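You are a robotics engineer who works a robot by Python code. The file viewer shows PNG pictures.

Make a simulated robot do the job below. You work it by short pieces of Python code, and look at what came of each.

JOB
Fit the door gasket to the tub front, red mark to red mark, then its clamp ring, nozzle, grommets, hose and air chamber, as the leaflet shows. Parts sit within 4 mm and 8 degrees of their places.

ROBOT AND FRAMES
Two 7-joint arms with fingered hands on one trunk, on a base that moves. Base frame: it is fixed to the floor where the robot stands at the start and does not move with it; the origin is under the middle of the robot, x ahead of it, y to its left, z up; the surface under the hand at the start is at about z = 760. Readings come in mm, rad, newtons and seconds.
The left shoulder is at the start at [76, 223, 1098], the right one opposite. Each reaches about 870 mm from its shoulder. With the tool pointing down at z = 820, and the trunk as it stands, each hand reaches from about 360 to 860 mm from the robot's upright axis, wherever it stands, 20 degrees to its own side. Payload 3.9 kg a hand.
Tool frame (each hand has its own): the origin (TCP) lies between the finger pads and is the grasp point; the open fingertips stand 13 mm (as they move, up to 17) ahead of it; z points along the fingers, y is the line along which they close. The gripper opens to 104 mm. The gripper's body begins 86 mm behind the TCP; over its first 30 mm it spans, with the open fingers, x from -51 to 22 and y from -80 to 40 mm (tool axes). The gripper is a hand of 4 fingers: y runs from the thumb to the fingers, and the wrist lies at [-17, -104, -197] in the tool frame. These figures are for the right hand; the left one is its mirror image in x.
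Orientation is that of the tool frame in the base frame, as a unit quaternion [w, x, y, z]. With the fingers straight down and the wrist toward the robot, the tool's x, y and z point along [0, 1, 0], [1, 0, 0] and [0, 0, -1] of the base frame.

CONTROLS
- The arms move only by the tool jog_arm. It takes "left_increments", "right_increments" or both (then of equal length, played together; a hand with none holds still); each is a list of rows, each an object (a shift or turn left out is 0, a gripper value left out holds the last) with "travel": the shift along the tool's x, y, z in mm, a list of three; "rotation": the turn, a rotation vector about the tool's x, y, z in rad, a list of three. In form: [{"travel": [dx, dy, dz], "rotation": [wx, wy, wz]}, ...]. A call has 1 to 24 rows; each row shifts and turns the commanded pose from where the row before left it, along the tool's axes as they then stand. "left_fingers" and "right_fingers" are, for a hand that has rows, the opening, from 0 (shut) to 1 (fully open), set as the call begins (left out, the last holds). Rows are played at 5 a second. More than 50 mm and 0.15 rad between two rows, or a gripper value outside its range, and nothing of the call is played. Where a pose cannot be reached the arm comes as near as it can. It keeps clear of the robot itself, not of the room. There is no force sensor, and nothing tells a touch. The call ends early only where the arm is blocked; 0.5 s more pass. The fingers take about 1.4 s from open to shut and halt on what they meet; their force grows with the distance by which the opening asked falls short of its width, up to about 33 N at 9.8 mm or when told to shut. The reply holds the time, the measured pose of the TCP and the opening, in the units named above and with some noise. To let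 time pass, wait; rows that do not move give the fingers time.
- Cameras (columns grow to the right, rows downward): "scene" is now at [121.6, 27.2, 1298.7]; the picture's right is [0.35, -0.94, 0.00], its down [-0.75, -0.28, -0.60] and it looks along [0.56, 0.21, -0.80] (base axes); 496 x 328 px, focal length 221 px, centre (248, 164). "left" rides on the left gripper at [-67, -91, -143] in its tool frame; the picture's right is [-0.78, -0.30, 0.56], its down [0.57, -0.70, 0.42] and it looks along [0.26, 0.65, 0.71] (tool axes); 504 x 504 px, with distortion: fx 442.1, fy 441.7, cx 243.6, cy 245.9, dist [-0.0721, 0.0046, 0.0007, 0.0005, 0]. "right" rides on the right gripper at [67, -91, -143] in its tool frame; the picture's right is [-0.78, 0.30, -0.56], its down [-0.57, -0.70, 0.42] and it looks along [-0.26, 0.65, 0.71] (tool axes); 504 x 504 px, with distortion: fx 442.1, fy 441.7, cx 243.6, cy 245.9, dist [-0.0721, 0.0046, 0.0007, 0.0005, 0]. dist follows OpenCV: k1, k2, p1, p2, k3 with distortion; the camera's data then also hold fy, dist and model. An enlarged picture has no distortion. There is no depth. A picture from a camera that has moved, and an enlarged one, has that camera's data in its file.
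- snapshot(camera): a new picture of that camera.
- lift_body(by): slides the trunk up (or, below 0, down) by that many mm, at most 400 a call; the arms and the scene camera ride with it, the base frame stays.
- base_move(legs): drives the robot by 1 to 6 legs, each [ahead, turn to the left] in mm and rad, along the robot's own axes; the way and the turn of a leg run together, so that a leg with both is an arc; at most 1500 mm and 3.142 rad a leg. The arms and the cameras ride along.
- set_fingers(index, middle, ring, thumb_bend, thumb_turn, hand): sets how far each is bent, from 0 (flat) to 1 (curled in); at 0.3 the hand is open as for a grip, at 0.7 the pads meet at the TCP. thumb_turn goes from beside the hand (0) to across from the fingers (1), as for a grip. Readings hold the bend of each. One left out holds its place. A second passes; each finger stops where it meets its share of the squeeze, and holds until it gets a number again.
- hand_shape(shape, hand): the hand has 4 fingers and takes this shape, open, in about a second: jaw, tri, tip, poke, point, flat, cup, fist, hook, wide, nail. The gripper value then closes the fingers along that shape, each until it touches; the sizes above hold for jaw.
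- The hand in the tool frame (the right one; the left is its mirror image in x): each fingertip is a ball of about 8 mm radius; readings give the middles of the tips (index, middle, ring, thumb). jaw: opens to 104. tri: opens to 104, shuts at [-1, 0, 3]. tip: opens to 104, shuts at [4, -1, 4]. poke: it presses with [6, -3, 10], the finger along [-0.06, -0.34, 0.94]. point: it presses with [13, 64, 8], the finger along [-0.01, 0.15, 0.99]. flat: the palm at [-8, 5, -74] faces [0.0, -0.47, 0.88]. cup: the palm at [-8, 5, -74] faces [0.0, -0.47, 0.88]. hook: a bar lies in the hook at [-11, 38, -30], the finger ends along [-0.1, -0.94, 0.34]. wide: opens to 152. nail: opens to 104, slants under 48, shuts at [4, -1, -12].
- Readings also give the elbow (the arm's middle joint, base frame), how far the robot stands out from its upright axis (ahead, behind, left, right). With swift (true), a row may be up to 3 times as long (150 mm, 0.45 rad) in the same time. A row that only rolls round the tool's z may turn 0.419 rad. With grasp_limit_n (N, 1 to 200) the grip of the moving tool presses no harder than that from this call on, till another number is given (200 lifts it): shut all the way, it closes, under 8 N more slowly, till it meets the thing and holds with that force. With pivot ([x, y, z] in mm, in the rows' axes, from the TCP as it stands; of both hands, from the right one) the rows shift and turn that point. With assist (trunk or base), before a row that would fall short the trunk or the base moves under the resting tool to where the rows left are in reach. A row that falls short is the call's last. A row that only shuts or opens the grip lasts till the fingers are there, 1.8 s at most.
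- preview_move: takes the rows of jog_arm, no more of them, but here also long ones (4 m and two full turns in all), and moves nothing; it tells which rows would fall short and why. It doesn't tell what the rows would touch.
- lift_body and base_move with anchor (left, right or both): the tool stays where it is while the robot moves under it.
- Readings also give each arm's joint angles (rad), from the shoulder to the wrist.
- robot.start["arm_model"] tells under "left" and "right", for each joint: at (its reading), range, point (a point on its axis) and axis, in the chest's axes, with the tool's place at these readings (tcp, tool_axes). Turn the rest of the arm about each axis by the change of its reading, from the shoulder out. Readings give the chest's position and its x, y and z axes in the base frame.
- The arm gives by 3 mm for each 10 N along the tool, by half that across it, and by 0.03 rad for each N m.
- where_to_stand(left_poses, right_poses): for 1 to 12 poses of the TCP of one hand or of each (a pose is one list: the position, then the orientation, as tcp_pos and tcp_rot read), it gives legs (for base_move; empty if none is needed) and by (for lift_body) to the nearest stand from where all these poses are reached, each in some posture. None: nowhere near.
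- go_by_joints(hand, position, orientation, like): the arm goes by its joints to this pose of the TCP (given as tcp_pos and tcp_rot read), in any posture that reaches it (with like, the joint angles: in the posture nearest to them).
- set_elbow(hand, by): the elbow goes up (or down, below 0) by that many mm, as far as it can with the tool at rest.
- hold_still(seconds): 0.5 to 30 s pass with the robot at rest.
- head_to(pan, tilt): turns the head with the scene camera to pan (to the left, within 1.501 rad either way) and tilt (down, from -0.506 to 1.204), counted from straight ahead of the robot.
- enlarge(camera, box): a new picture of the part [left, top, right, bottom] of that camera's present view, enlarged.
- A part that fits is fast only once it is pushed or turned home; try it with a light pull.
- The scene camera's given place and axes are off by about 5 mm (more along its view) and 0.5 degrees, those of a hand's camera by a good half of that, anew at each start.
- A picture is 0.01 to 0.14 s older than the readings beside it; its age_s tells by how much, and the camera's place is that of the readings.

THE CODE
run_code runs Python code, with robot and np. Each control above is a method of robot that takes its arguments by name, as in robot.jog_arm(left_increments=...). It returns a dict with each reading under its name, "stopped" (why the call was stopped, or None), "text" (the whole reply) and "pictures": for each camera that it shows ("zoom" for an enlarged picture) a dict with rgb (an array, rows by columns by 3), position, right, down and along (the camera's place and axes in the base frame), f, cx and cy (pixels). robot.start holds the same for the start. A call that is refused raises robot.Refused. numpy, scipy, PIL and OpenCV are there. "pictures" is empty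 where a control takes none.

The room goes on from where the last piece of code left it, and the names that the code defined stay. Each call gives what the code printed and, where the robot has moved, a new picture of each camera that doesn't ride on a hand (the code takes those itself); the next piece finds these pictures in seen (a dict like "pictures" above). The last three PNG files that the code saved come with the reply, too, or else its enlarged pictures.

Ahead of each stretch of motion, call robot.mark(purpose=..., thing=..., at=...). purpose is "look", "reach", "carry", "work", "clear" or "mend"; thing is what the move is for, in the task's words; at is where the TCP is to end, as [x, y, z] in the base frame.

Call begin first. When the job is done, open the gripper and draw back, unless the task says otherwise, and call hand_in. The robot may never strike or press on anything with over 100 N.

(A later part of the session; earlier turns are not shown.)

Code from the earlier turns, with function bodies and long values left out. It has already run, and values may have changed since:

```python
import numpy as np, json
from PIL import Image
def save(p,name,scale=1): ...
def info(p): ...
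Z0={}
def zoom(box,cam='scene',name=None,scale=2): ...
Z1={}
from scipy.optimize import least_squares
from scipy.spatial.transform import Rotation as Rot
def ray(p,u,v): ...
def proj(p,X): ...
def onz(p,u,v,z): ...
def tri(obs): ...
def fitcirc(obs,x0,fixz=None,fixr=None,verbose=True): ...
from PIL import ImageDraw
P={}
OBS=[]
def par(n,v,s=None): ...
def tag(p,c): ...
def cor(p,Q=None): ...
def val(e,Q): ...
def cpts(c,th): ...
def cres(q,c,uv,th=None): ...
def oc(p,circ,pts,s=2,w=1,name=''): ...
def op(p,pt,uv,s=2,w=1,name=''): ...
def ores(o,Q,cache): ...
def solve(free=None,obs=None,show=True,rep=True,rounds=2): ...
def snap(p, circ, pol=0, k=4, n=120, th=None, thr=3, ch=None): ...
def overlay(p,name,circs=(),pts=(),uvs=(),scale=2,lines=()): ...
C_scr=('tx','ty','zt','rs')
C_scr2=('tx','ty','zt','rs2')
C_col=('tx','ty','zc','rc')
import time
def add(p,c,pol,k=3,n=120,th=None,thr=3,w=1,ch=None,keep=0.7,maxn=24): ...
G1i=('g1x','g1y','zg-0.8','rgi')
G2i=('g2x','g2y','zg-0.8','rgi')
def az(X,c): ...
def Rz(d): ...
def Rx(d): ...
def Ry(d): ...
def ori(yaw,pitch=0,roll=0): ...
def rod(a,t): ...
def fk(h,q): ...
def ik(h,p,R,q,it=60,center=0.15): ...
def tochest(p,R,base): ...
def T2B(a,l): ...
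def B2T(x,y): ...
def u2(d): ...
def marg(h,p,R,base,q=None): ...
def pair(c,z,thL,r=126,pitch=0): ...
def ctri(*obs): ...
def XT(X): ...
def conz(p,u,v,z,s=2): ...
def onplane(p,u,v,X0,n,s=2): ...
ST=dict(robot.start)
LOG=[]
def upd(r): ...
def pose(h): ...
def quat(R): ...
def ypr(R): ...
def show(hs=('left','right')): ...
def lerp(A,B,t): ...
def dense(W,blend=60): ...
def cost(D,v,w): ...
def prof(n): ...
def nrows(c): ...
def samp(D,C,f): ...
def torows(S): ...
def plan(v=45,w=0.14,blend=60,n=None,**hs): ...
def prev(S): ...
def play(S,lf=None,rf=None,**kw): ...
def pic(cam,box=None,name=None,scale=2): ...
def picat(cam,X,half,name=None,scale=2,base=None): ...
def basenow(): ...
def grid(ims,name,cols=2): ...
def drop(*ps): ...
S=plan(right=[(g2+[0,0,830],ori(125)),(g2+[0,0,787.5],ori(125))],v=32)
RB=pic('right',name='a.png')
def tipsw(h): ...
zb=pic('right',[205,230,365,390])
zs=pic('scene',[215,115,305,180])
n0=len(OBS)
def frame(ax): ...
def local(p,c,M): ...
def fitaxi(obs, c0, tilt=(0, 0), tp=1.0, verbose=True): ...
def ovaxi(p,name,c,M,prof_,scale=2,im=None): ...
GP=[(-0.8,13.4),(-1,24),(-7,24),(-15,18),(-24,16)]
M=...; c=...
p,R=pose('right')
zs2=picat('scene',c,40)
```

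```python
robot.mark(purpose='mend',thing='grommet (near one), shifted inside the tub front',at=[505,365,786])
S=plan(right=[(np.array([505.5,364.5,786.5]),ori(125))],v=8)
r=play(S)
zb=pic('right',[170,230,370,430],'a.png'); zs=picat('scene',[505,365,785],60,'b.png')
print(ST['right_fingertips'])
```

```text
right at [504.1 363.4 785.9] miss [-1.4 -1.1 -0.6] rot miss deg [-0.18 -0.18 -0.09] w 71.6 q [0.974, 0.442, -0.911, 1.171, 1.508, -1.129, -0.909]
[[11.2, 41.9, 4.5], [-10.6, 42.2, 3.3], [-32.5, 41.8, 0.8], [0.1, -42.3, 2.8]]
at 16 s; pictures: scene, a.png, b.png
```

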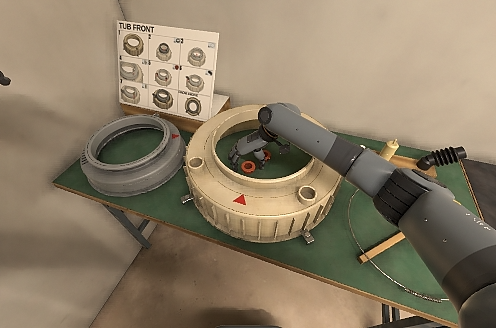

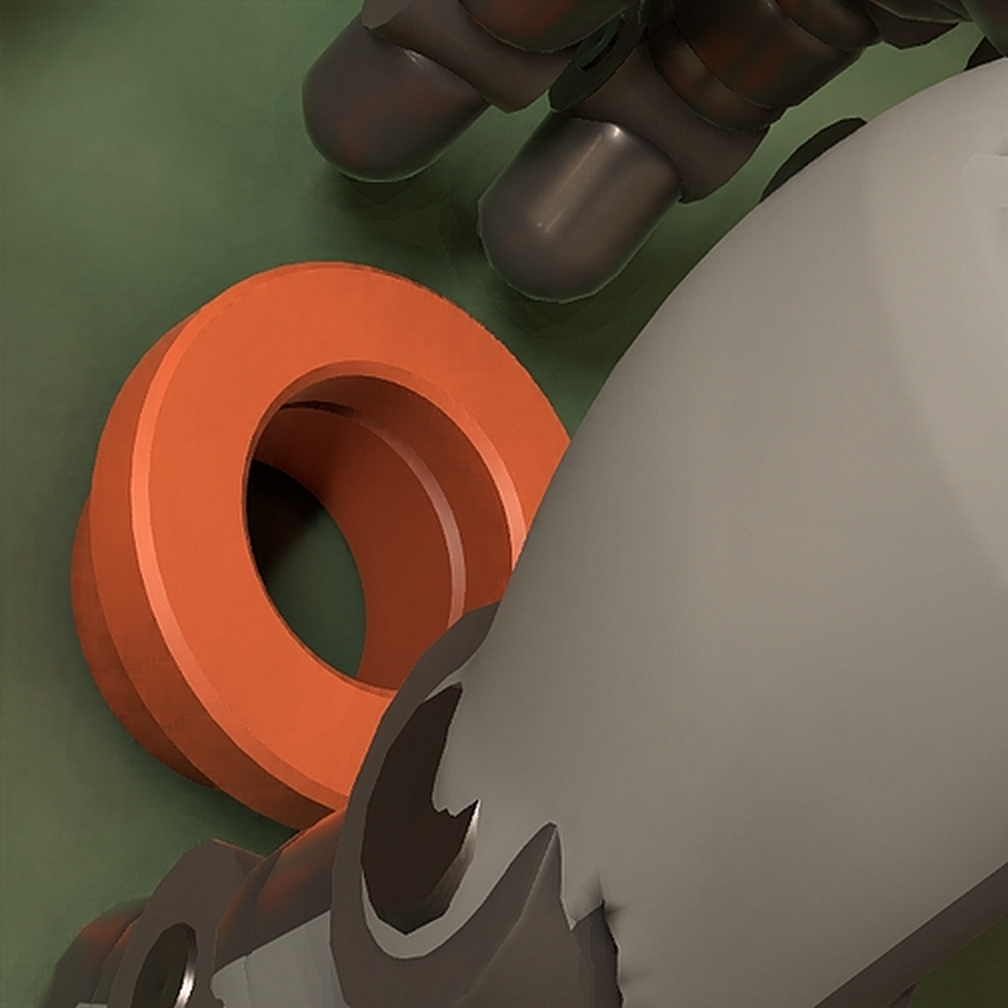

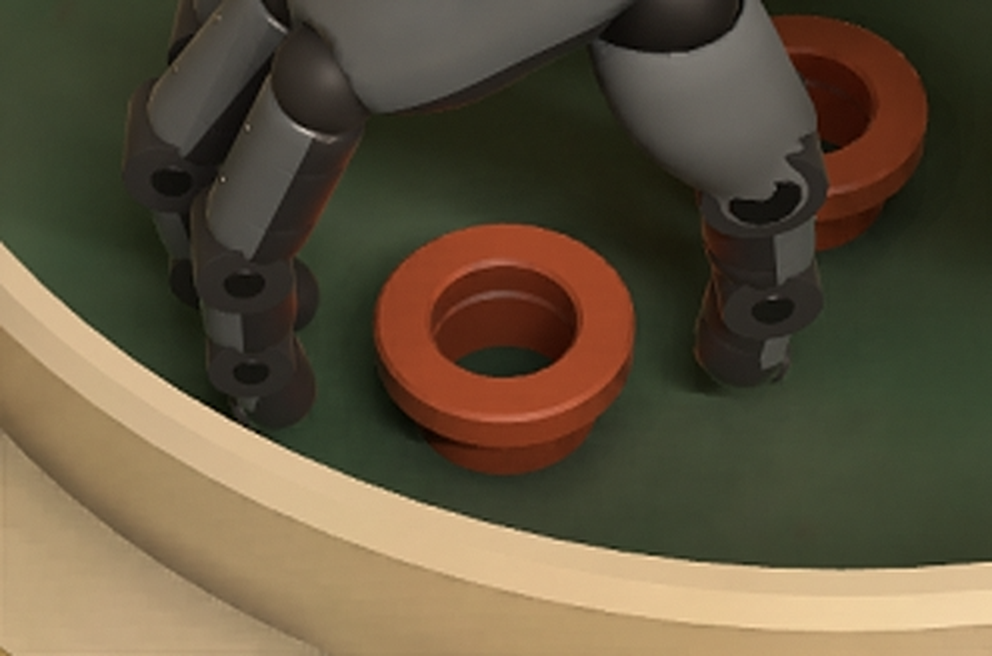

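```python
par('g3x',505); par('g3y',363); G3i=('g3x','g3y','zg-0.8','rgi'); n0=len(OBS)
oc(zb,G3i,[(245,500),(265,420),(350,375),(450,430),(505,530),(270,590),(330,670),(385,693)])
oc(zs,G3i,[(431,328),(505,266),(577,318),(505,377)])
solve(free=['g3x','g3y'],obs=OBS[n0:],rep='all')
del OBS[n0:]
ua=[add(zb,G3i,1,k=6,n=60,thr=1.5,ch=(1,0,0))]; ub=[add(zs,G3i,1,k=5,n=60,thr=1.5,ch=(1,0,0))]
solve()
p,R=pose('right'); print('in tool',R.T@(np.array([P['g3x'],P['g3y'],P['zg']])-p))
overlay(zb,'a.png',[G3i,('g3x','g3y','zg-1',24),('g3x','g3y','zg-7',24),('g3x','g3y','tz',16)],uvs=ua,pts=[tuple(t) for t in tipsw('right')])
overlay(zs,'b.png',[G3i,('g3x','g3y','zg-1',24),('g3x','g3y','zg-7',24),('g3x','g3y','tz',16),G1i],uvs=ub,pts=[tuple(t) for t in tipsw('right')])
```

```text
g3x=507.0±0.3, g3y=366.1±0.3
right ('g3x', 'g3y', 'zg-0.8', 'rgi') 8 rms 0.46 mean -0.04
scene ('g3x', 'g3y', 'zg-0.8', 'rgi') 4 rms 0.94 mean -0.03
scene_t0=5.0±0.6, scene_r0=-0.0033±0.0007, scene_t1=1.8±1.1, scene_r1=-0.0073±0.0009, scene_t2=3.0±0.9, scene_r2=0.0017±0.0008, left_t0=-1.2±1.1, left_r0=-0.0020±0.0018, left_t1=-0.3±0.9, left_r1=0.0005±0.0020, left_t2=-4.7±1.2, left_r2=0.0015±0.0024, right_t0=0.3±0.9, right_r0=0.0009±0.0011, right_t1=0.0±0.8, right_r1=0.0020±0.0011, right_t2=-5.5±1.0, right_r2=0.0042±0.0013, tz=762.8±1.5, tx=530.4±0.3, ty=323.2±0.2, zt=881.5±1.5, rs=182.2±0.2, rs2=232.3±0.2, zc=915.5±1.5, rc=149.2±0.2, slx=352.6±0.3, sly=431.5±0.4, srx=441.4±0.4, sry=134.7±0.2, zs=904.1±1.5, rsi=17.9±0.1, rso=22.3±0.3, g1x=585.5±0.4, g1y=350.2±0.3, g2x=491.9±0.3, g2y=338.4±0.2, zg=786.7±1.6, rgi=13.4±0.1, rgo=24.0±300.0, rb=250.0±300.0, h1x=806.5±0.9, h1y=112.3±0.6, h1z=791.7±1.6, h2x=750.3±0.6, h2y=95.4±0.5, h3x=827.0±1.0, h3y=-162.3±0.7, kx=323.7±0.5, ky=736.5±0.8, kz=856.0±1.5, kr=127.2±0.3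, kfr=176.1±0.4, ksz=806.2±300.0, ksr=166.4±300.0, kiz=823.4±300.0, kir=115.8±300.0, wx=584.7±2.8, wy=-136.2±2.7, wz=785.6±4.6, wr=171.1±2.2, g3x=507.0±0.4, g3y=365.0±0.4
scene ('kx', 'ky', 'tz', 'kfr') 5 rms 0.98 mean -0.00
scene ('kx', 'ky', 'tz', 'kfr') 8 rms 0.99 mean -0.01
right ('tx', 'ty', 'zt', 'rs2') 7 rms 0.77 mean -0.75
in tool [-3.28 -0.28 -0.85]
at 16 s; pictures: a.png, b.png
```

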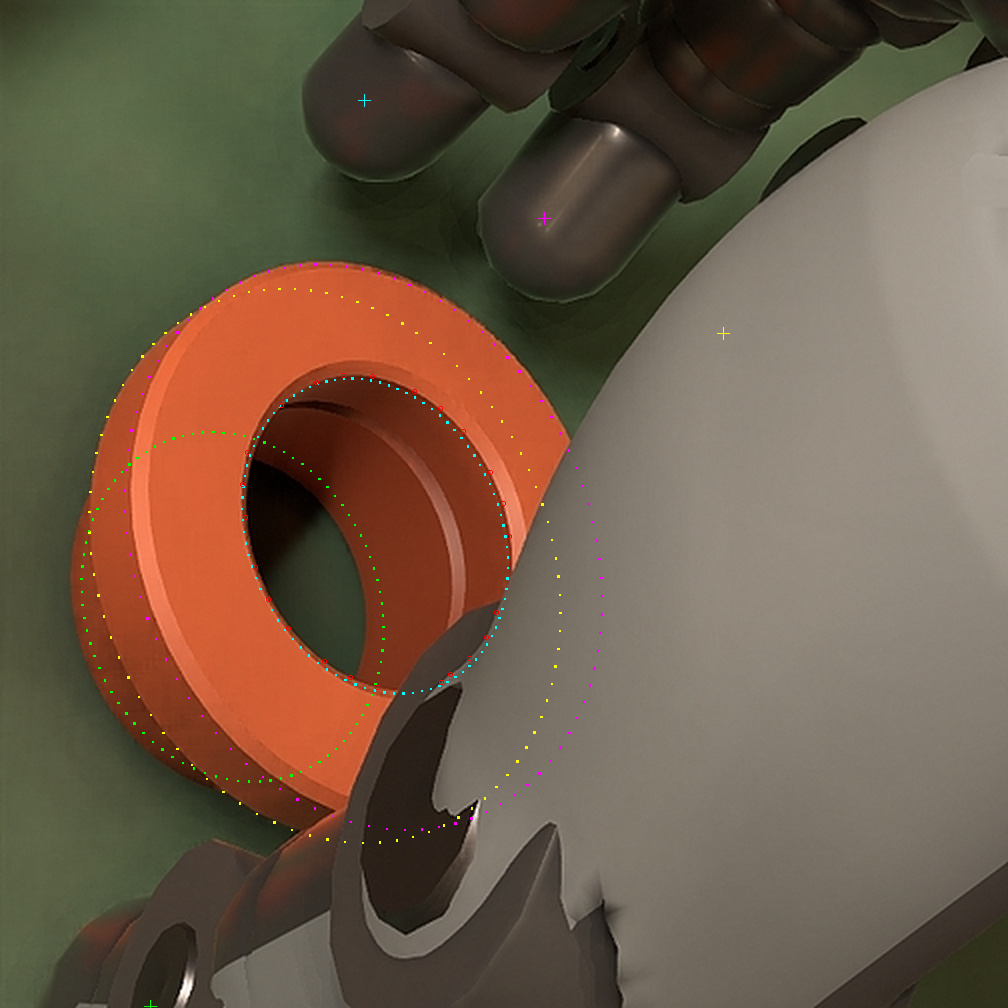

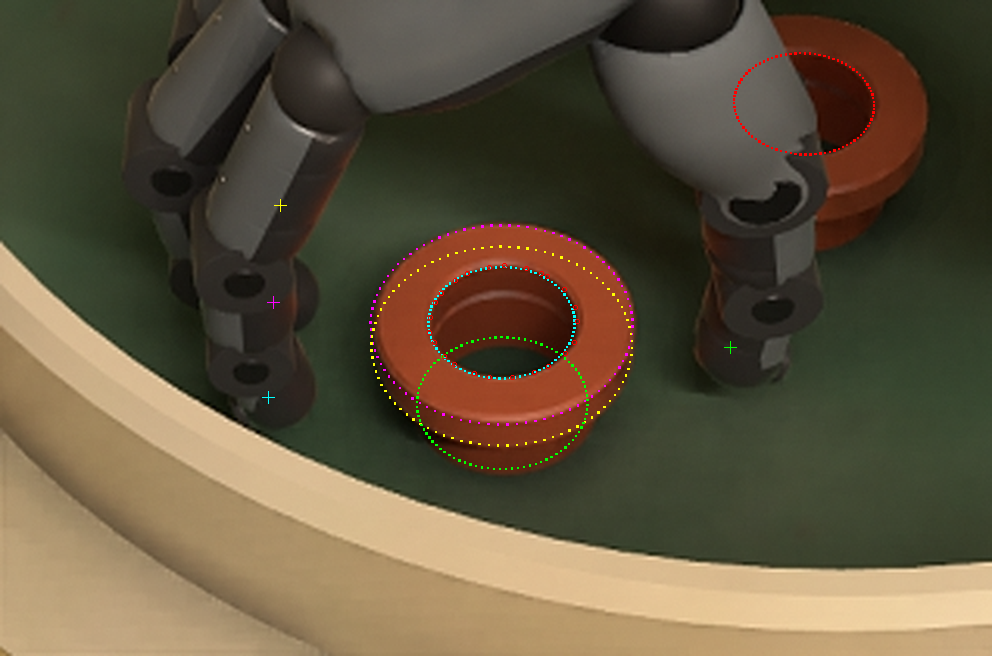

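```python
def row(t=(0,0,0),r=(0,0,0)): return dict(travel=[float(x) for x in t],rotation=[float(x) for x in r])
robot.mark(purpose='reach',thing='grommet (near one)',at=[507,365,786])
r=upd(robot.jog_arm(right_increments=[row((-2.8,0,0)),row(),row(),row(),row()],right_fingers=0.36,grasp_limit_n=15))
show(['right']); print(ST['right_fingertips'],ST['right_bend'])
zb=pic('right',[170,230,370,430],'a.png'); zs=picat('scene',[505,365,785],60,'b.png')
```

```text
right [506.5 365.1 785.1] ypr [125.02   0.25  -0.04] w 38.3 q [0.981, 0.431, -0.909, 1.15, 1.511, -1.131, -0.922] elbow [435.9, -32.6, 1031.0]
base [-2.2, -0.2, 0.62] chest [0.1, -0.8, 1159.0] t 17.6
[[9.1, 27.5, 3.9], [-11.4, 27.1, 3.4], [-31.2, 19.8, 0.5], [-0.5, -29.8, 3.8]] [0.55, 0.55, 0.6, 0.55, 1.0]
at 18 s; pictures: scene, a.png, b.png
```

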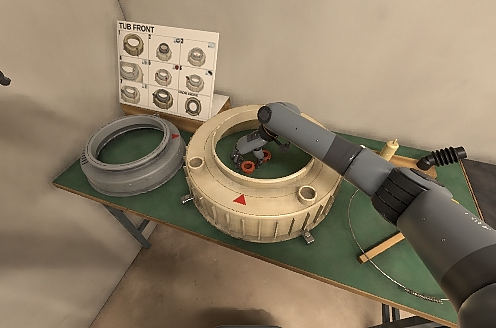

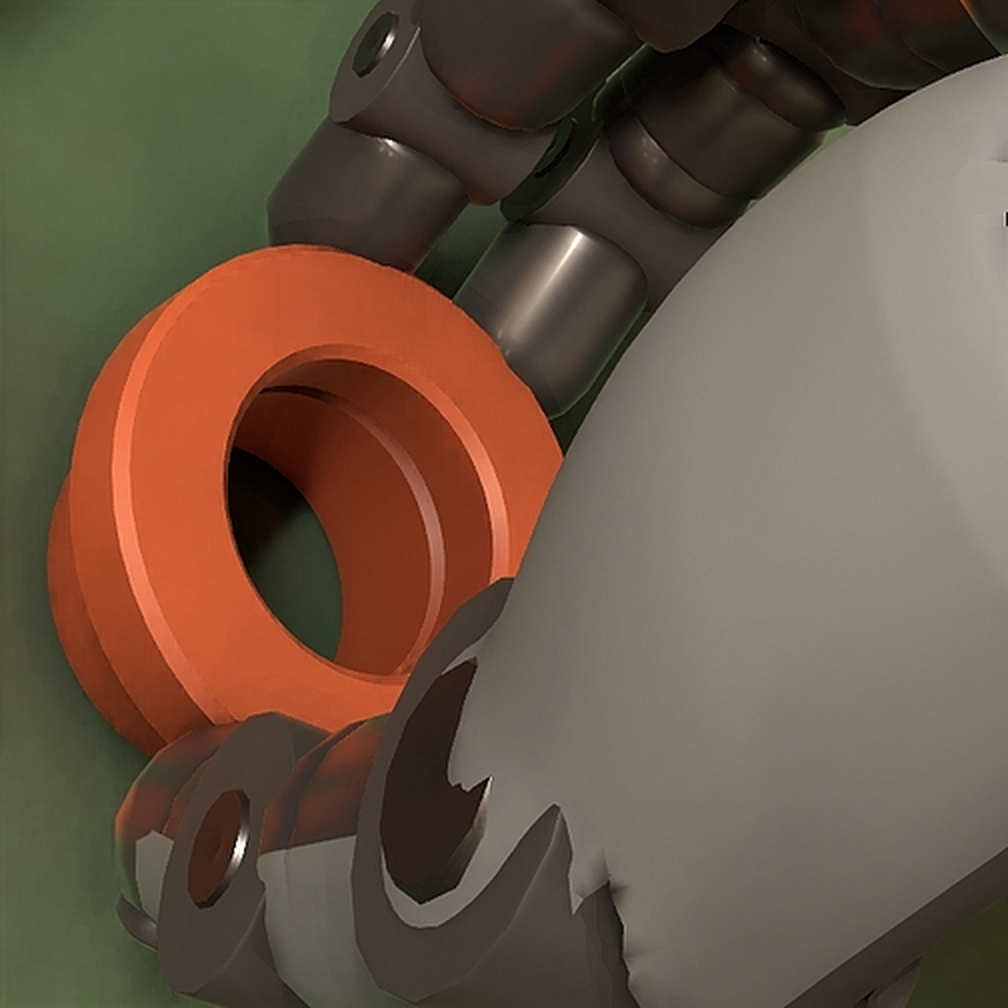

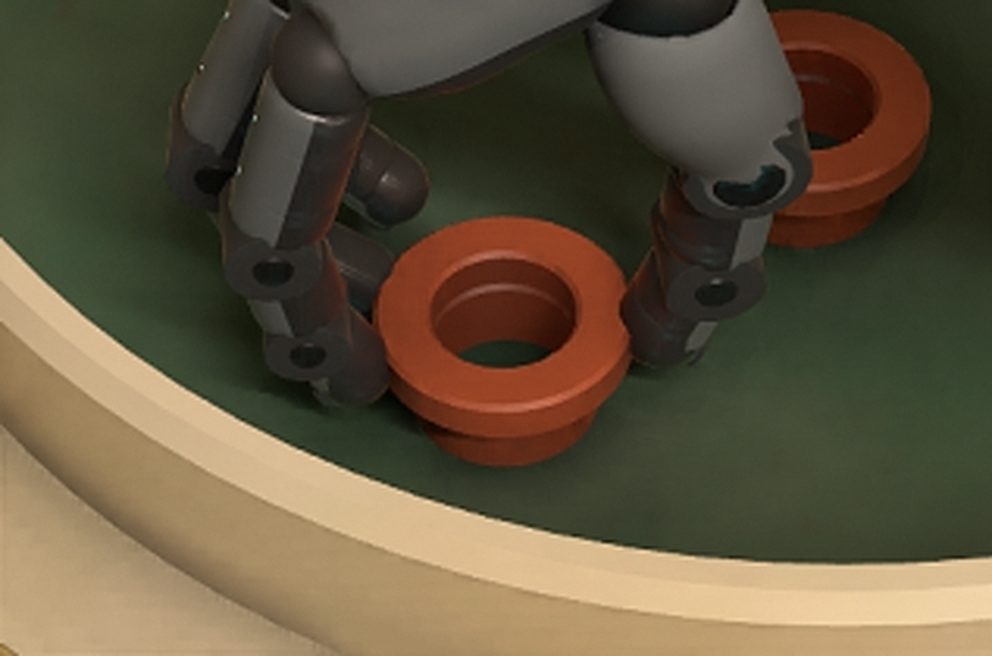

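```python
def TB(a,l,z=0): return np.r_[T2B(a,l),z]
print('clampR',[XT(conz(Z1['tub'],u,v,775)) for u,v in [(627,637),(657,627),(600,578)]])
print('clampL',[XT(conz(Z1['tub'],u,v,775)) for u,v in [(142,345),(146,364)]])
print('cross end',[XT(conz(Z0['ring'],u,v,781)) for u,v in [(236,474),(259,497)]])
PR=TB(380,-112); PL=TB(388,420)
g1=np.array([P['g1x'],P['g1y'],0]); p,R=pose('right'); zgr=p[2]
WR=[(p+[0,0,60],ori(125)),(np.r_[p[0]+5,p[1]-10,985],ori(122)),(PR+[15,30,985],ori(45)),(PR+[0,0,830],ori(32))]
WL=[(np.array([300,560,1100.]),ori(15)),(g1+[-30,40,1050],ori(-10)),(g1+[0,0,1000],ori(-10))]
S=plan(right=WR,left=WL,blend=70)
prev(S)
for i in range(0,len(S['right']),2): print(i,S['right'][i][0],S['left'][i][0],np.linalg.norm(S['right'][i][0]-S['left'][i][0]).round())
```

```text
clampR [array([393.7 , -34.87, 775.  ]), array([409.39, -48.83, 775.  ]), array([420.6 ,  -9.64, 775.  ])]
clampL [array([410.27, 364.6 , 775.  ]), array([397.23, 349.46, 775.  ])]
cross end [array([ 399.81, -162.92,  781.  ]), array([ 388.59, -172.28,  781.  ])]
19 rows: right hand would fall short: row 12, 13, 14, 15 (row 12: joint 4, 6 at its end (1 is at the shoulder); short by 12.0 mm and 0.052 rad; the last pose is in reach with the trunk moved by 50.0 mm; with assist the robot looks for a place from which the rows are in reach)
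left fingertips at the last pose, as now bent (base frame): [[642.0, 328.0, 997.0], [647.0, 351.0, 996.0], [651.0, 374.0, 1000.0], [527.0, 361.0, 999.0]]
right fingertips at the last pose, as now bent (base frame): [[414.0, 24.0, 829.0], [425.0, 7.0, 829.0], [430.0, -13.0, 833.0], [371.0, -14.0, 830.0]]
0 [506.5 365.1 785.1] [  97.7  615.6 1167.8] 613.0
2 [506.52 365.06 820.5 ] [ 124.09  608.35 1158.95] 566.0
4 [508.78 360.54 908.84] [ 190.07  590.21 1136.84] 454.0
6 [500.76 321.58 979.19] [ 255.97  571.53 1114.96] 375.0
8 [480.57 255.48 985.  ] [ 319.91  544.18 1097.03] 349.0
10 [460.01 189.27 985.  ] [ 379.99  506.85 1084.35] 342.0
12 [439.46 123.06 985.  ] [ 439.1   467.57 1072.78] 356.0
14 [419.01  58.21 976.44] [ 498.22  428.28 1061.21] 388.0
16 [403.69  16.99 907.84] [ 553.66  387.43 1041.53] 421.0
18 [396.99   3.59 838.65] [ 582.44  354.29 1005.08] 430.0
at 18 s; pictures: scene
```

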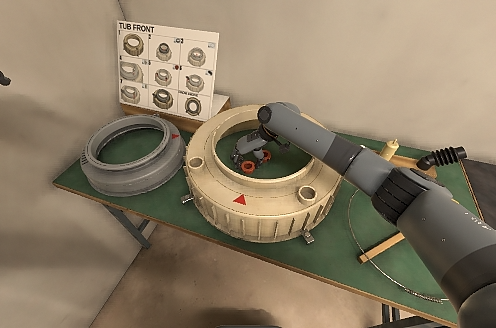

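```python
PR=TB(382,-110)
WR=[(np.r_[p[0]+3,p[1]-8,975],ori(125)),(TB(510,-70,975),ori(105)),(TB(425,-125,915),ori(92)),(PR+[0,0,850],ori(87)),(PR+[0,0,815],ori(87))]
S=plan(right=WR,left=WL,blend=60)
r=prev(S)
if 'every row' in r['text'] and 'fall short' not in r['text']:
    robot.mark(purpose='carry',thing='grommet (near one), out of the tub to the table; left hand reaches for the other',at=[*PR[:2],786])
    play(S,lf=0.72)
    LA=pic('left',name='a.png',scale=1.5); RC=pic('right',name='b.png',scale=1.5)
```

```text
18 rows: right hand would fall short: row 15, 16 (row 15: joint 4, 5 at its end (1 is at the shoulder); short by 18.0 mm and 0.035 rad; another posture of the arm reaches the last pose; with assist the robot looks for a place from which the rows are in reach)
left fingertips at the last pose, as now bent (base frame): [[642.0, 328.0, 996.0], [647.0, 351.0, 995.0], [651.0, 374.0, 999.0], [527.0, 361.0, 998.0]]
right fingertips at the last pose, as now bent (base frame): [[390.0, 32.0, 814.0], [410.0, 31.0, 813.0], [429.0, 23.0, 817.0], [396.0, -25.0, 815.0]]
at 18 s; pictures: scene
```

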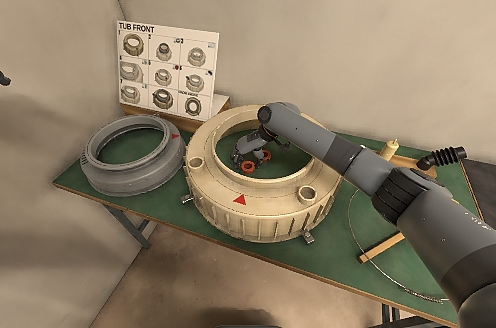

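```python
for (a_,l_) in [(382,-110),(403,-298)]:
  for yw in (87,107,122):
    PRt=TB(a_,l_)
    W=[(np.r_[p[0]+3,p[1]-8,975],ori(125)),(TB(530,-70,975),ori(120)),(TB(a_+50,l_-15,905),ori(yw+5)),(PRt+[0,0,845],ori(yw)),(PRt+[0,0,785],ori(yw))]
    S=plan(right=W,blend=60); t=robot.preview_move(right_increments=torows(S['right']))['text']
    m,q,pts=marg('right',PRt+[0,0,785],ori(yw),basenow())
    print(a_,l_,yw,t.split('\n')[0][:200],m,q)
```

```text
382 -110 87 right hand would fall short: row 16 (row 16: joint 4, 5 at its end (1 is at the shoulder); short by 28.0 mm and 0.035 rad; another posture of the arm reaches the last pose; with assist the robot looks 0.001994377392208868 [-0.49  1.65 -0.39  2.51  0.7  -0.37  0.24]
382 -110 107 every row is in reach 0.038683924582359364 [-0.28  1.65 -0.39  2.47  1.46 -0.52 -0.59]
382 -110 122 every row is in reach 0.11059431180913437 [-0.16  1.55 -0.4   2.4   1.69 -0.76 -0.96]
403 -298 87 every row is in reach 0.06478097778341585 [ 0.77  2.13 -1.61  2.18  2.8  -0.43 -1.75]
403 -298 107 every row is in reach 0.04283232937969439 [ 0.22  2.06 -1.03  2.08  2.82 -0.64 -1.96]
403 -298 122 every row is in reach 0.34541623441726466 [-0.81  1.35  0.36  2.07  1.99 -1.17 -1.57]
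at 18 s; pictures: scene
```

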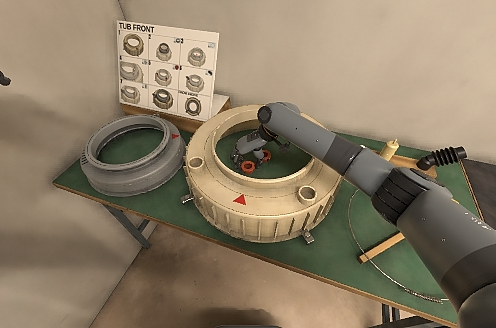

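```python
PR=TB(377,-110)
WR=[(np.r_[p[0]+3,p[1]-8,975],ori(125)),(TB(530,-70,975),ori(122)),(TB(410,-122,905),ori(121)),(PR+[0,0,850],ori(121)),(PR+[0,0,812],ori(121))]
S=plan(right=WR,left=WL,blend=60)
r=prev(S)
if 'fall short' not in r['text']:
    robot.mark(purpose='carry',thing='grommet (near one), out of the tub to the table; left hand reaches for the other',at=[*PR[:2],786])
    play(S,lf=0.72)
    LA=pic('left',name='a.png',scale=1.5); RC=pic('right',name='b.png',scale=1.5)
    show()
```

```text
18 rows: every row is in reach
left fingertips at the last pose, as now bent (base frame): [[642.0, 328.0, 996.0], [647.0, 351.0, 995.0], [651.0, 374.0, 999.0], [527.0, 361.0, 998.0]]
right fingertips at the last pose, as now bent (base frame): [[371.0, 22.0, 811.0], [388.0, 32.0, 811.0], [409.0, 36.0, 815.0], [408.0, -23.0, 812.0]]
right at [393.2   1.  815.9] miss [ 0.49 -1.97  3.9 ] rot miss deg [-0.03  0.11  0.21] w 39.1 q [-0.305, 1.674, -0.169, 2.47, 1.824, -0.731, -0.953]
left at [586.5 350.8 999.8] miss [ 1.01  0.57 -0.2 ] rot miss deg [0.01 0.16 0.02] w 73.2 q [1.218, 0.41, -0.798, 1.337, 1.042, -1.258, 0.19]
left [586.5 350.8 999.8] ypr [-9.98  0.16 -0.01] w 73.2 q [1.218, 0.41, -0.798, 1.337, 1.042, -1.258, 0.19] elbow [151.4, 423.9, 1093.2]
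right [393.2   1.  815.9] ypr [121.21  -0.03   0.11] w 39.1 q [-0.305, 1.674, -0.169, 2.47, 1.824, -0.731, -0.953] elbow [358.9, -371.3, 1173.9]
base [-2.2, -0.2, 0.62] chest [-0.6, -0.2, 1155.8] t 21.9
at 22 s; pictures: scene, a.png, b.png
```

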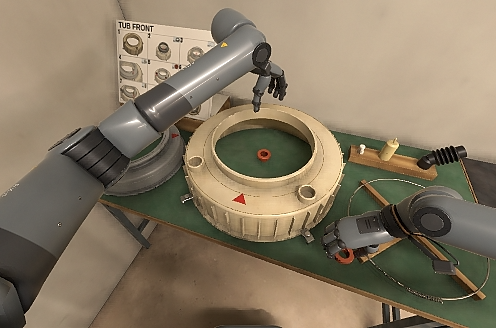

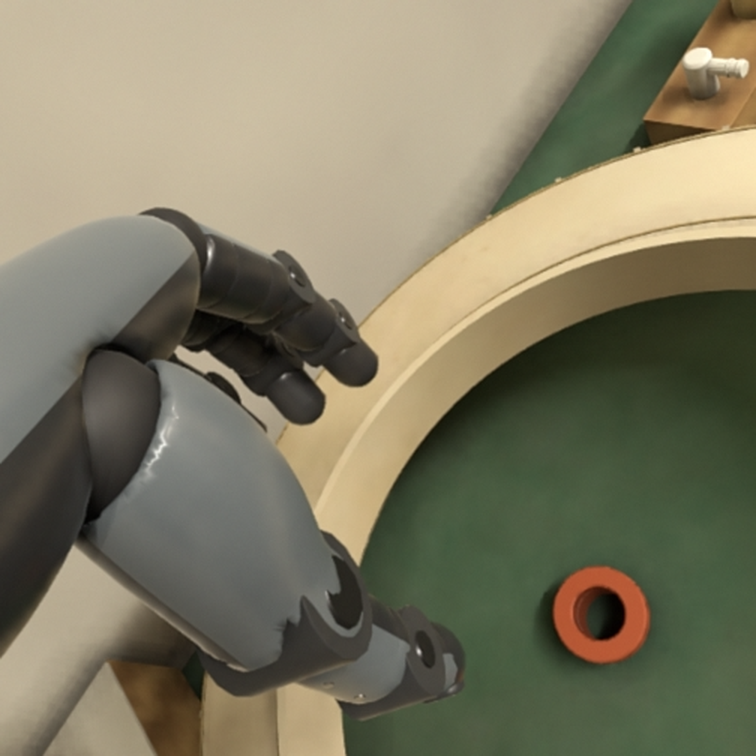

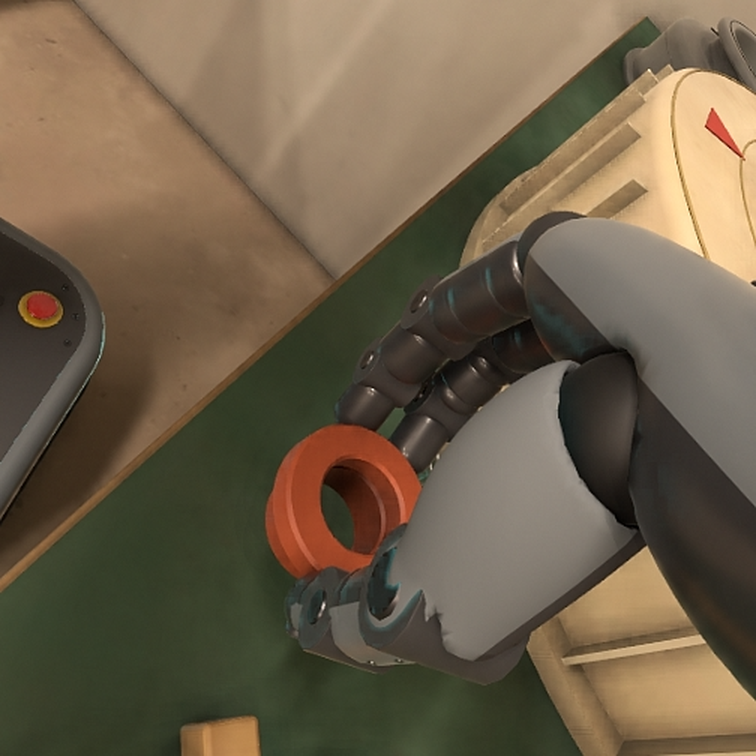

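```python
r=robot.preview_move(right_increments=[row()],left_increments=[row()]); print(r)
print(tipsw('left'),tipsw('right'))
r=robot.preview_move(right_increments=[row((0,0,-1500))]); print(r['text'])
Z4={}
Z4['g']=picat('left',[P['g1x'],P['g1y'],785],40,base=LA); Z4['noz']=pic('left',[420,0,504,100]); Z4['t']=pic('left',[220,70,504,354]); Z4['mark']=pic('right',[400,0,504,130])
Z4['sg']=picat('scene',[P['g1x'],P['g1y'],785],40)
ua=[add(Z4['g'],G1i,1,k=8,n=40,thr=2,ch=(1,0,0))]; ub=[add(Z4['t'],C_col,1,k=5,thr=4,th=(-70,20),n=40),add(Z4['t'],C_scr,'d',k=5,thr=1,th=(-80,-40),n=30)]
uc=[add(Z4['sg'],G1i,1,k=6,n=40,thr=2,ch=(1,0,0))]
grid([overlay(Z4['g'],None,[G1i],uvs=ua,scale=1),overlay(Z4['t'],None,[C_col,C_scr,C_scr2],uvs=ub,scale=1),overlay(Z4['sg'],None,[G1i],uvs=uc,scale=1),overlay(Z4['mark'],None,[C_scr,C_scr2],scale=1)],'a.png'); save(Z4['noz'],'b.png',2)
```

```text
{'stopped': None, 'text': 'every row is in reach\nleft fingertips at the last pose, as now bent (base frame): [[628.0, 332.0, 995.0], [632.0, 353.0, 995.0], [636.0, 375.0, 999.0], [541.0, 358.0, 996.0]]\nright fingertips at the last pose, as now bent (base frame): [[371.0, 22.0, 811.0], [388.0, 31.0, 811.0], [409.0, 35.0, 815.0], [408.0, -23.0, 812.0]]', 'every row is in reach': '', 'left fingertips at the last pose, as now bent (base frame)': [[628.0, 332.0, 995.0], [632.0, 353.0, 995.0], [636.0, 375.0, 999.0], [541.0, 358.0, 996.0]], 'right fingertips at the last pose, as now bent (base frame)': [[371.0, 22.0, 811.0], [388.0, 31.0, 811.0], [409.0, 35.0, 815.0], [408.0, -23.0, 812.0]], 'pictures': {}}
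[[ 628.88  332.07  995.68]
 [ 632.65  354.05  995.67]
 [ 636.49  375.82 1000.07]
 [ 541.33  358.44  997.13]] [[371.16  19.8  812.03]
 [388.89  29.14 811.99]
 [410.07  32.97 815.85]
 [408.95 -25.58 813.38]]
right hand would fall short: row 1 (row 1: joint 5, 6 at its end (1 is at the shoulder); short by 855.0 mm and 0.0 rad; no clear posture reaches the last pose from here; with assist the robot looks for a place from which the rows are in reach)
right fingertips at the last pose, as now bent (base frame): [[376.0, 25.0, 2311.0], [393.0, 35.0, 2311.0], [414.0, 39.0, 2315.0], [413.0, -20.0, 2312.0]]
at 22 s; pictures: scene, a.png, b.png
```

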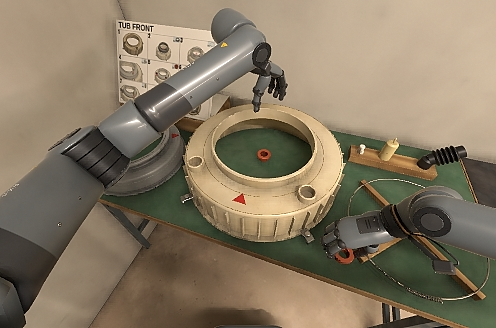

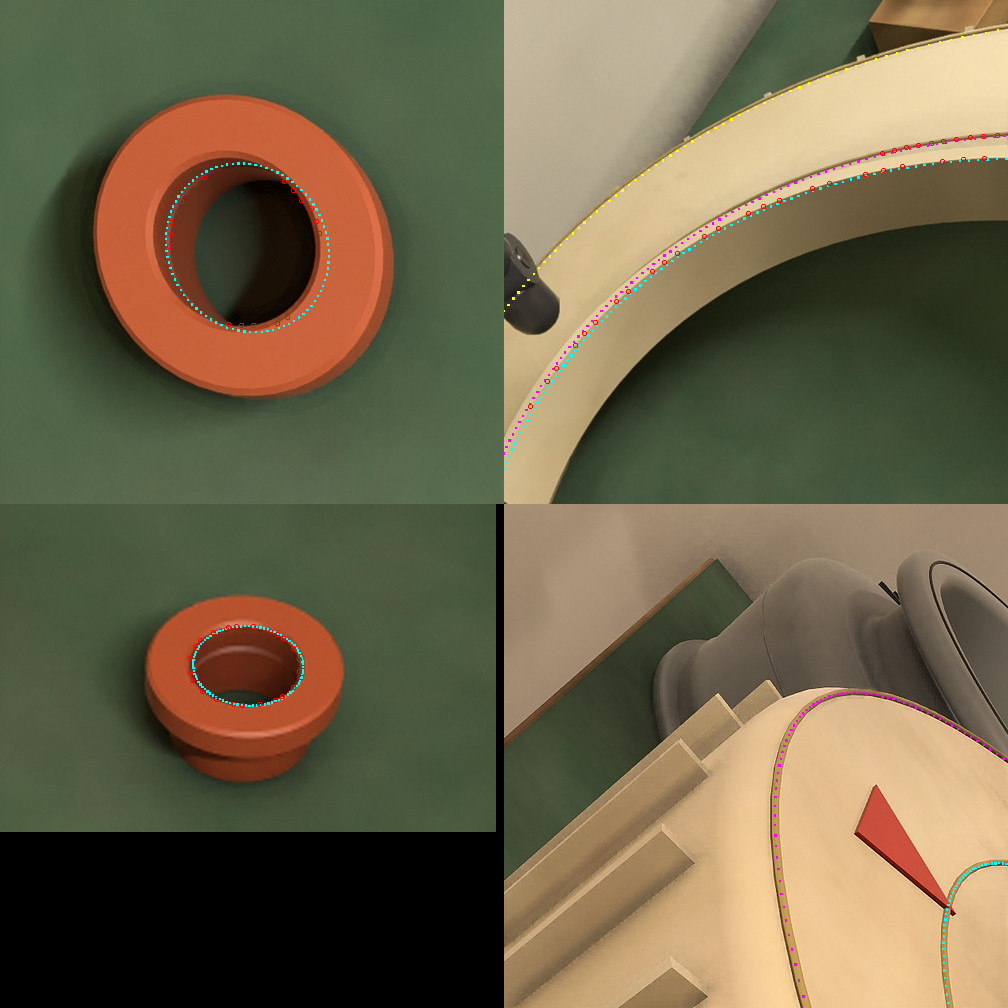

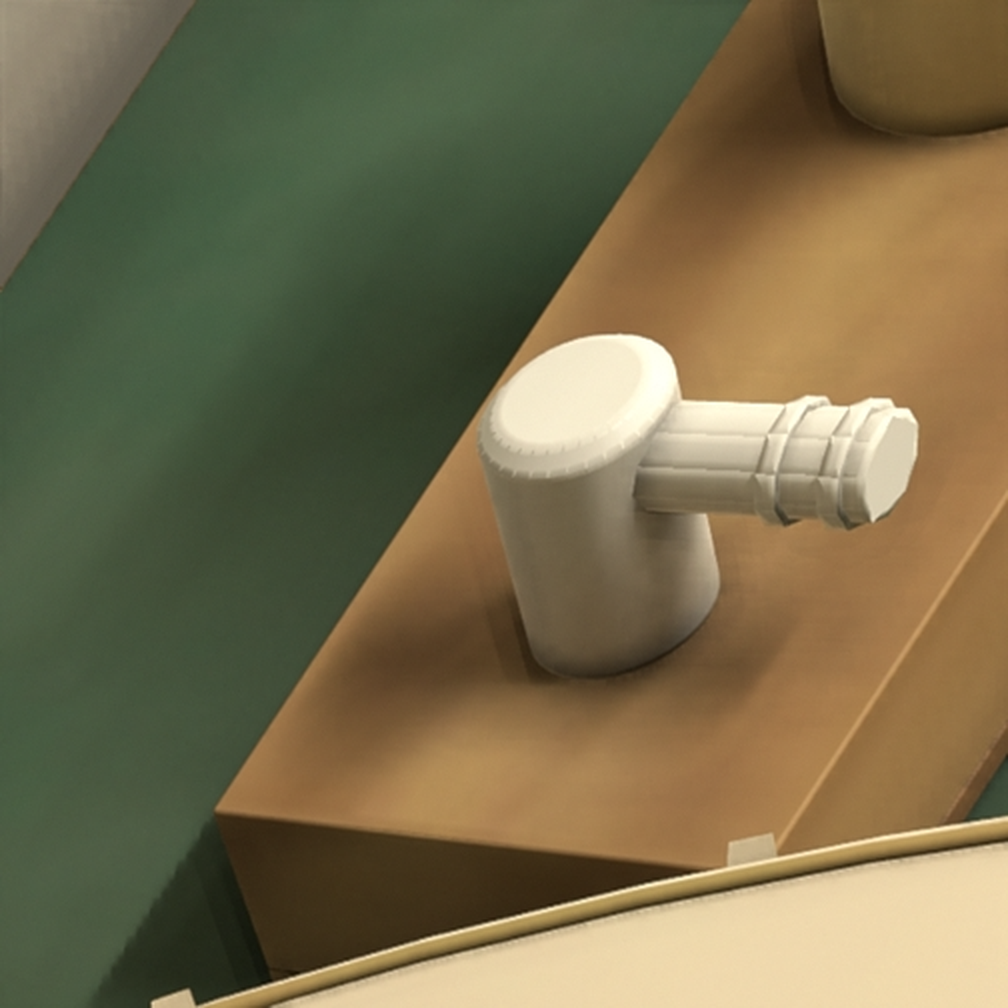

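```python
def cmdpose(h):
    key=f'{h} fingertips at the last pose, as now bent (base frame)'; T=np.array(ST[h+'_fingertips']); A=[];B=[]
    for t in [(0,0,0),(1900.3,0,0),(0,1900.6,0),(0,0,-1900.2),(-1900.7,0,0),(0,-1900.4,0),(0,0,1900.5)]:
        r=robot.preview_move(**{h+'_increments':[row(t)]}); A.append(T+t); B.append(np.array(r[key]))
    A=np.vstack(A); B=np.vstack(B); a=A.mean(0); b=B.mean(0); R=Rot.align_vectors(B-b,A-a)[0].as_matrix()
    return b-R@a,R
def plan(v=45,w=0.14,blend=60,n=None,**hs):
    Ds={h:dense([cmdpose(h)]+list(W),blend) for h,W in hs.items() if W is not None}; Cs={h:cost(D,v,w) for h,D in Ds.items()}
    n=n or max(nrows(C[-1]) for C in Cs.values())
    return {h:[samp(Ds[h],Cs[h],f) for f in prof(n)] for h in Ds}
t0=time.time()
for h in('left','right'):
    c=cmdpose(h); print(h,c[0],ypr(c[1]),pose(h)[0],ypr(pose(h)[1]))
print(time.time()-t0)
drop(Z4['g'])
oc(Z4['g'],G1i,[(163,237),(185,175),(235,157),(300,190),(320,250),(295,310),(245,325),(185,298)],s=1)
add(Z4['mark'],C_scr2,'d',k=6,thr=1,th=(165,225),n=30); add(Z4['mark'],C_scr,'d',k=6,thr=1,th=(175,215),n=30)
solve()
overlay(Z4['g'],'a.png',[G1i])
print(robot.hold_still.__doc__)
```

```text
Traceback (most recent call last):
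  File "code40", line 14, in <module>
    c=cmdpose(h); print(h,c[0],ypr(c[1]),pose(h)[0],ypr(pose(h)[1]))
  File "code40", line 5, in cmdpose
    r=robot.preview_move(**{h+'_increments':[row(t)]}); A.append(T+t); B.append(np.array(r[key]))
Refused: 1900.3 is not a number from -1500 to 1500
at 22 s; pictures: scene
```

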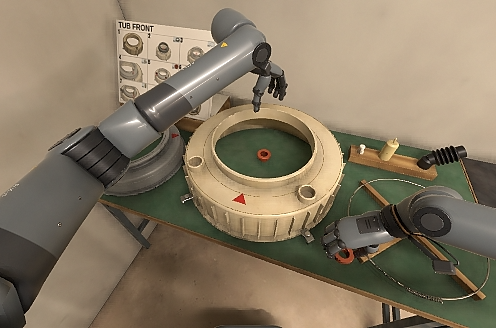

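```python
def cmdpose(h):
    key=f'{h} fingertips at the last pose, as now bent (base frame)'; T=np.array(ST[h+'_fingertips']); A=[];B=[]
    for t in [(0,0,0),(1400.3,0,0),(0,1400.6,0),(0,0,-1400.2)]:
        r=robot.preview_move(**{h+'_increments':[row(t)]}); A.append(T+t); B.append(np.array(r[key]))
    A=np.vstack(A); B=np.vstack(B); a=A.mean(0); b=B.mean(0); R=Rot.align_vectors(B-b,A-a)[0].as_matrix()
    return b-R@a,R
t0=time.time()
for h in('left','right'):
    c=cmdpose(h); print(h,c[0],ypr(c[1]),pose(h)[0],ypr(pose(h)[1]))
print(time.time()-t0)
drop(Z4['g'])
oc(Z4['g'],G1i,[(163,237),(185,175),(235,157),(300,190),(320,250),(295,310),(245,325),(185,298)],s=1)
add(Z4['mark'],C_scr2,'d',k=6,thr=1,th=(165,225),n=30); add(Z4['mark'],C_scr,'d',k=6,thr=1,th=(175,215),n=30)
solve()
overlay(Z4['g'],'a.png',[G1i])
```

```text
left [586.13 350.28 999.3 ] [-10.01  -0.02  -0.02] [586.5 350.8 999.8] [-9.98  0.16 -0.01]
right [392.43   2.96 814.77] [121.     0.03   0.25] [393.2   1.  815.9] [121.21  -0.03   0.11]
3.9627292156219482
scene_t0=4.7±0.5, scene_r0=-0.0029±0.0007, scene_t1=2.4±0.9, scene_r1=-0.0071±0.0008, scene_t2=3.1±0.8, scene_r2=0.0017±0.0006, left_t0=0.4±0.9, left_r0=-0.0024±0.0013, left_t1=1.1±0.6, left_r1=-0.0030±0.0015, left_t2=-4.9±1.0, left_r2=-0.0034±0.0021, right_t0=0.2±0.9, right_r0=0.0010±0.0010, right_t1=0.0±0.6, right_r1=0.0019±0.0011, right_t2=-5.4±0.9, right_r2=0.0034±0.0005, tz=762.7±1.3, tx=530.4±0.2, ty=323.3±0.2, zt=881.1±1.2, rs=182.3±0.1, rs2=232.4±0.2, zc=915.0±1.2, rc=149.3±0.1, slx=352.3±0.2, sly=431.4±0.3, srx=441.1±0.4, sry=134.6±0.2, zs=903.7±1.2, rsi=17.9±0.1, rso=22.2±0.3, g1x=585.6±0.2, g1y=350.6±0.2, g2x=492.0±0.2, g2y=338.6±0.2, zg=786.1±1.3, rgi=13.4±0.1, rgo=24.0±300.0, rb=250.0±300.0, h1x=806.4±0.9, h1y=112.4±0.5, h1z=791.5±1.4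, h2x=750.1±0.6, h2y=95.4±0.4, h3x=826.8±1.0, h3y=-162.3±0.6, kx=323.5±0.4, ky=736.3±0.8, kz=855.9±1.2, kr=127.2±0.3, kfr=176.0±0.4, ksz=806.2±300.0, ksr=166.4±300.0, kiz=823.4±300.0, kir=115.8±300.0, wx=584.7±2.8, wy=-136.2±2.7, wz=785.6±4.6, wr=171.1±2.2, g3x=507.0±0.3, g3y=365.4±0.3
left ('slx', 'sly', 'zs', 'rsi') 4 rms 1.29 mean 1.02
scene ('kx', 'ky', 'tz', 'kfr') 5 rms 0.98 mean 0.02
scene ('kx', 'ky', 'tz', 'kfr') 8 rms 0.98 mean 0.02
right ('tx', 'ty', 'zt', 'rs2') 7 rms 0.81 mean -0.80
at 22 s; pictures: scene, a.png
```

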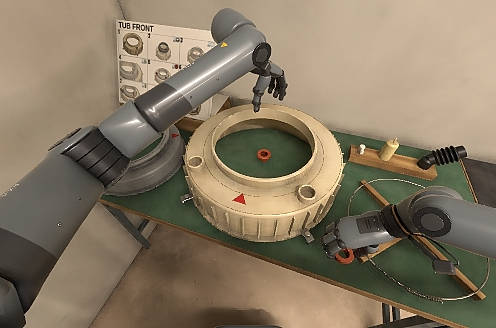

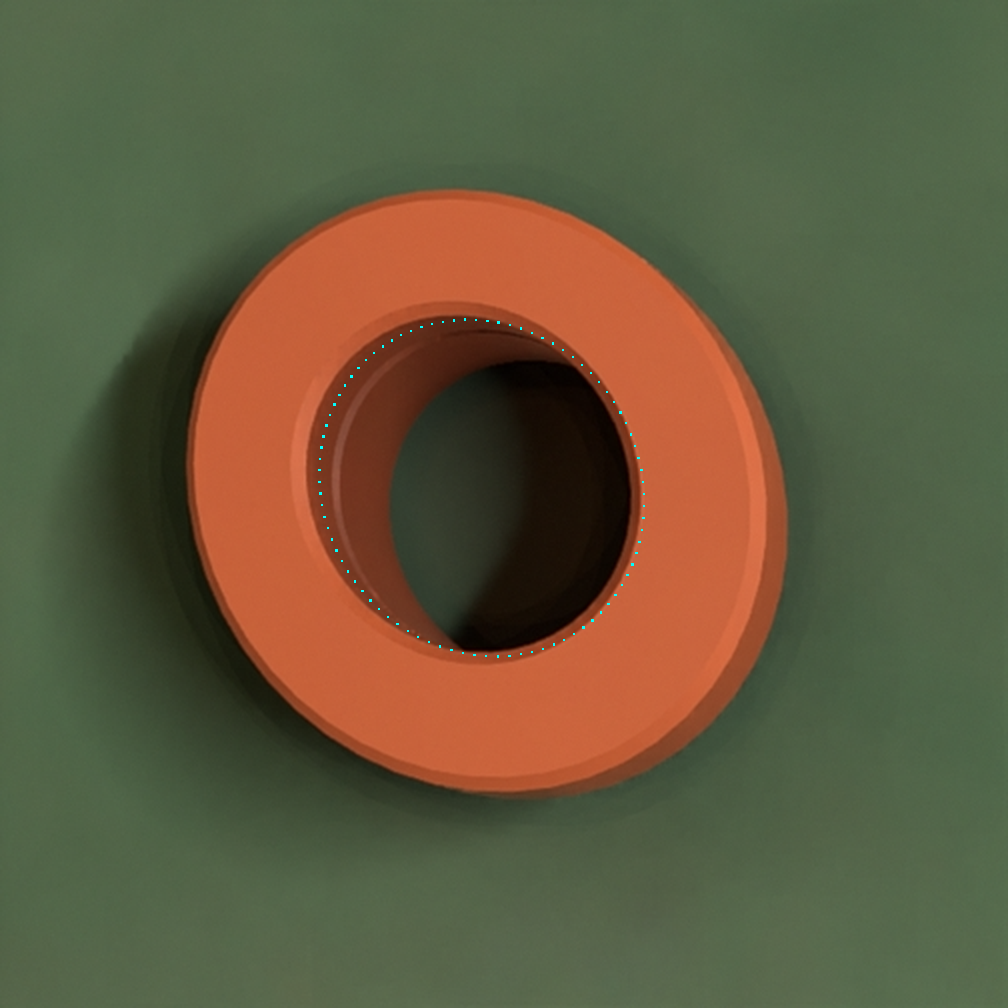

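```python
g1=np.array([P['g1x']-0.3,P['g1y']+0.3,0])
robot.mark(purpose='carry',thing='grommet (near one) set on the table; left hand reaches for the far grommet',at=[*PR[:2],785])
S=plan(right=[(PR+[0,1,784.3],ori(121))],left=[(g1+[-10,-5,930],ori(-10)),(g1+[-10,-5,860],ori(-10)),(g1+[0,0,820],ori(-10))],v=30,blend=30)
r=prev(S)
if 'fall short' not in r['text']:
    play(S)
    Z5={}; LB=pic('left'); Z5['g']=picat('left',[P['g1x'],P['g1y'],785],45,base=LB)
    overlay(Z5['g'],'a.png',[G1i,('g1x','g1y','zg-1',24)],pts=[tuple(t) for t in tipsw('left')])
    Z5['r']=picat('scene',PR+[0,0,780],70,'b.png')
    print(ST['left_fingertips'],ST['right_fingertips'])
```

```text
9 rows: every row is in reach
left fingertips at the last pose, as now bent (base frame): [[628.0, 332.0, 816.0], [632.0, 354.0, 816.0], [635.0, 376.0, 820.0], [540.0, 359.0, 817.0]]
right fingertips at the last pose, as now bent (base frame): [[371.0, 23.0, 780.0], [389.0, 32.0, 780.0], [409.0, 36.0, 784.0], [408.0, -23.0, 781.0]]
right at [392.9   1.9 784.7] miss [ 0.19 -2.07  0.4 ] rot miss deg [ 0.17 -0.19 -0.04] w 37.8 q [-0.234, 1.555, -0.333, 2.428, 1.665, -0.747, -0.937]
left at [587.3 349.8 819.5] miss [ 1.95 -1.09 -0.5 ] rot miss deg [0.01 0.16 0.02] w 73.2 q [1.005, 0.309, -0.949, 1.171, 0.906, -0.942, 0.124]
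[[-11.1, 45.0, 4.0], [11.2, 44.9, 4.0], [33.3, 44.9, -0.4], [-0.3, -45.8, 2.8]] [[8.9, 26.2, 5.8], [-10.9, 26.3, 3.9], [-31.0, 18.6, 0.0], [-0.3, -31.8, 3.2]]
at 24 s; pictures: scene, a.png, b.png
```

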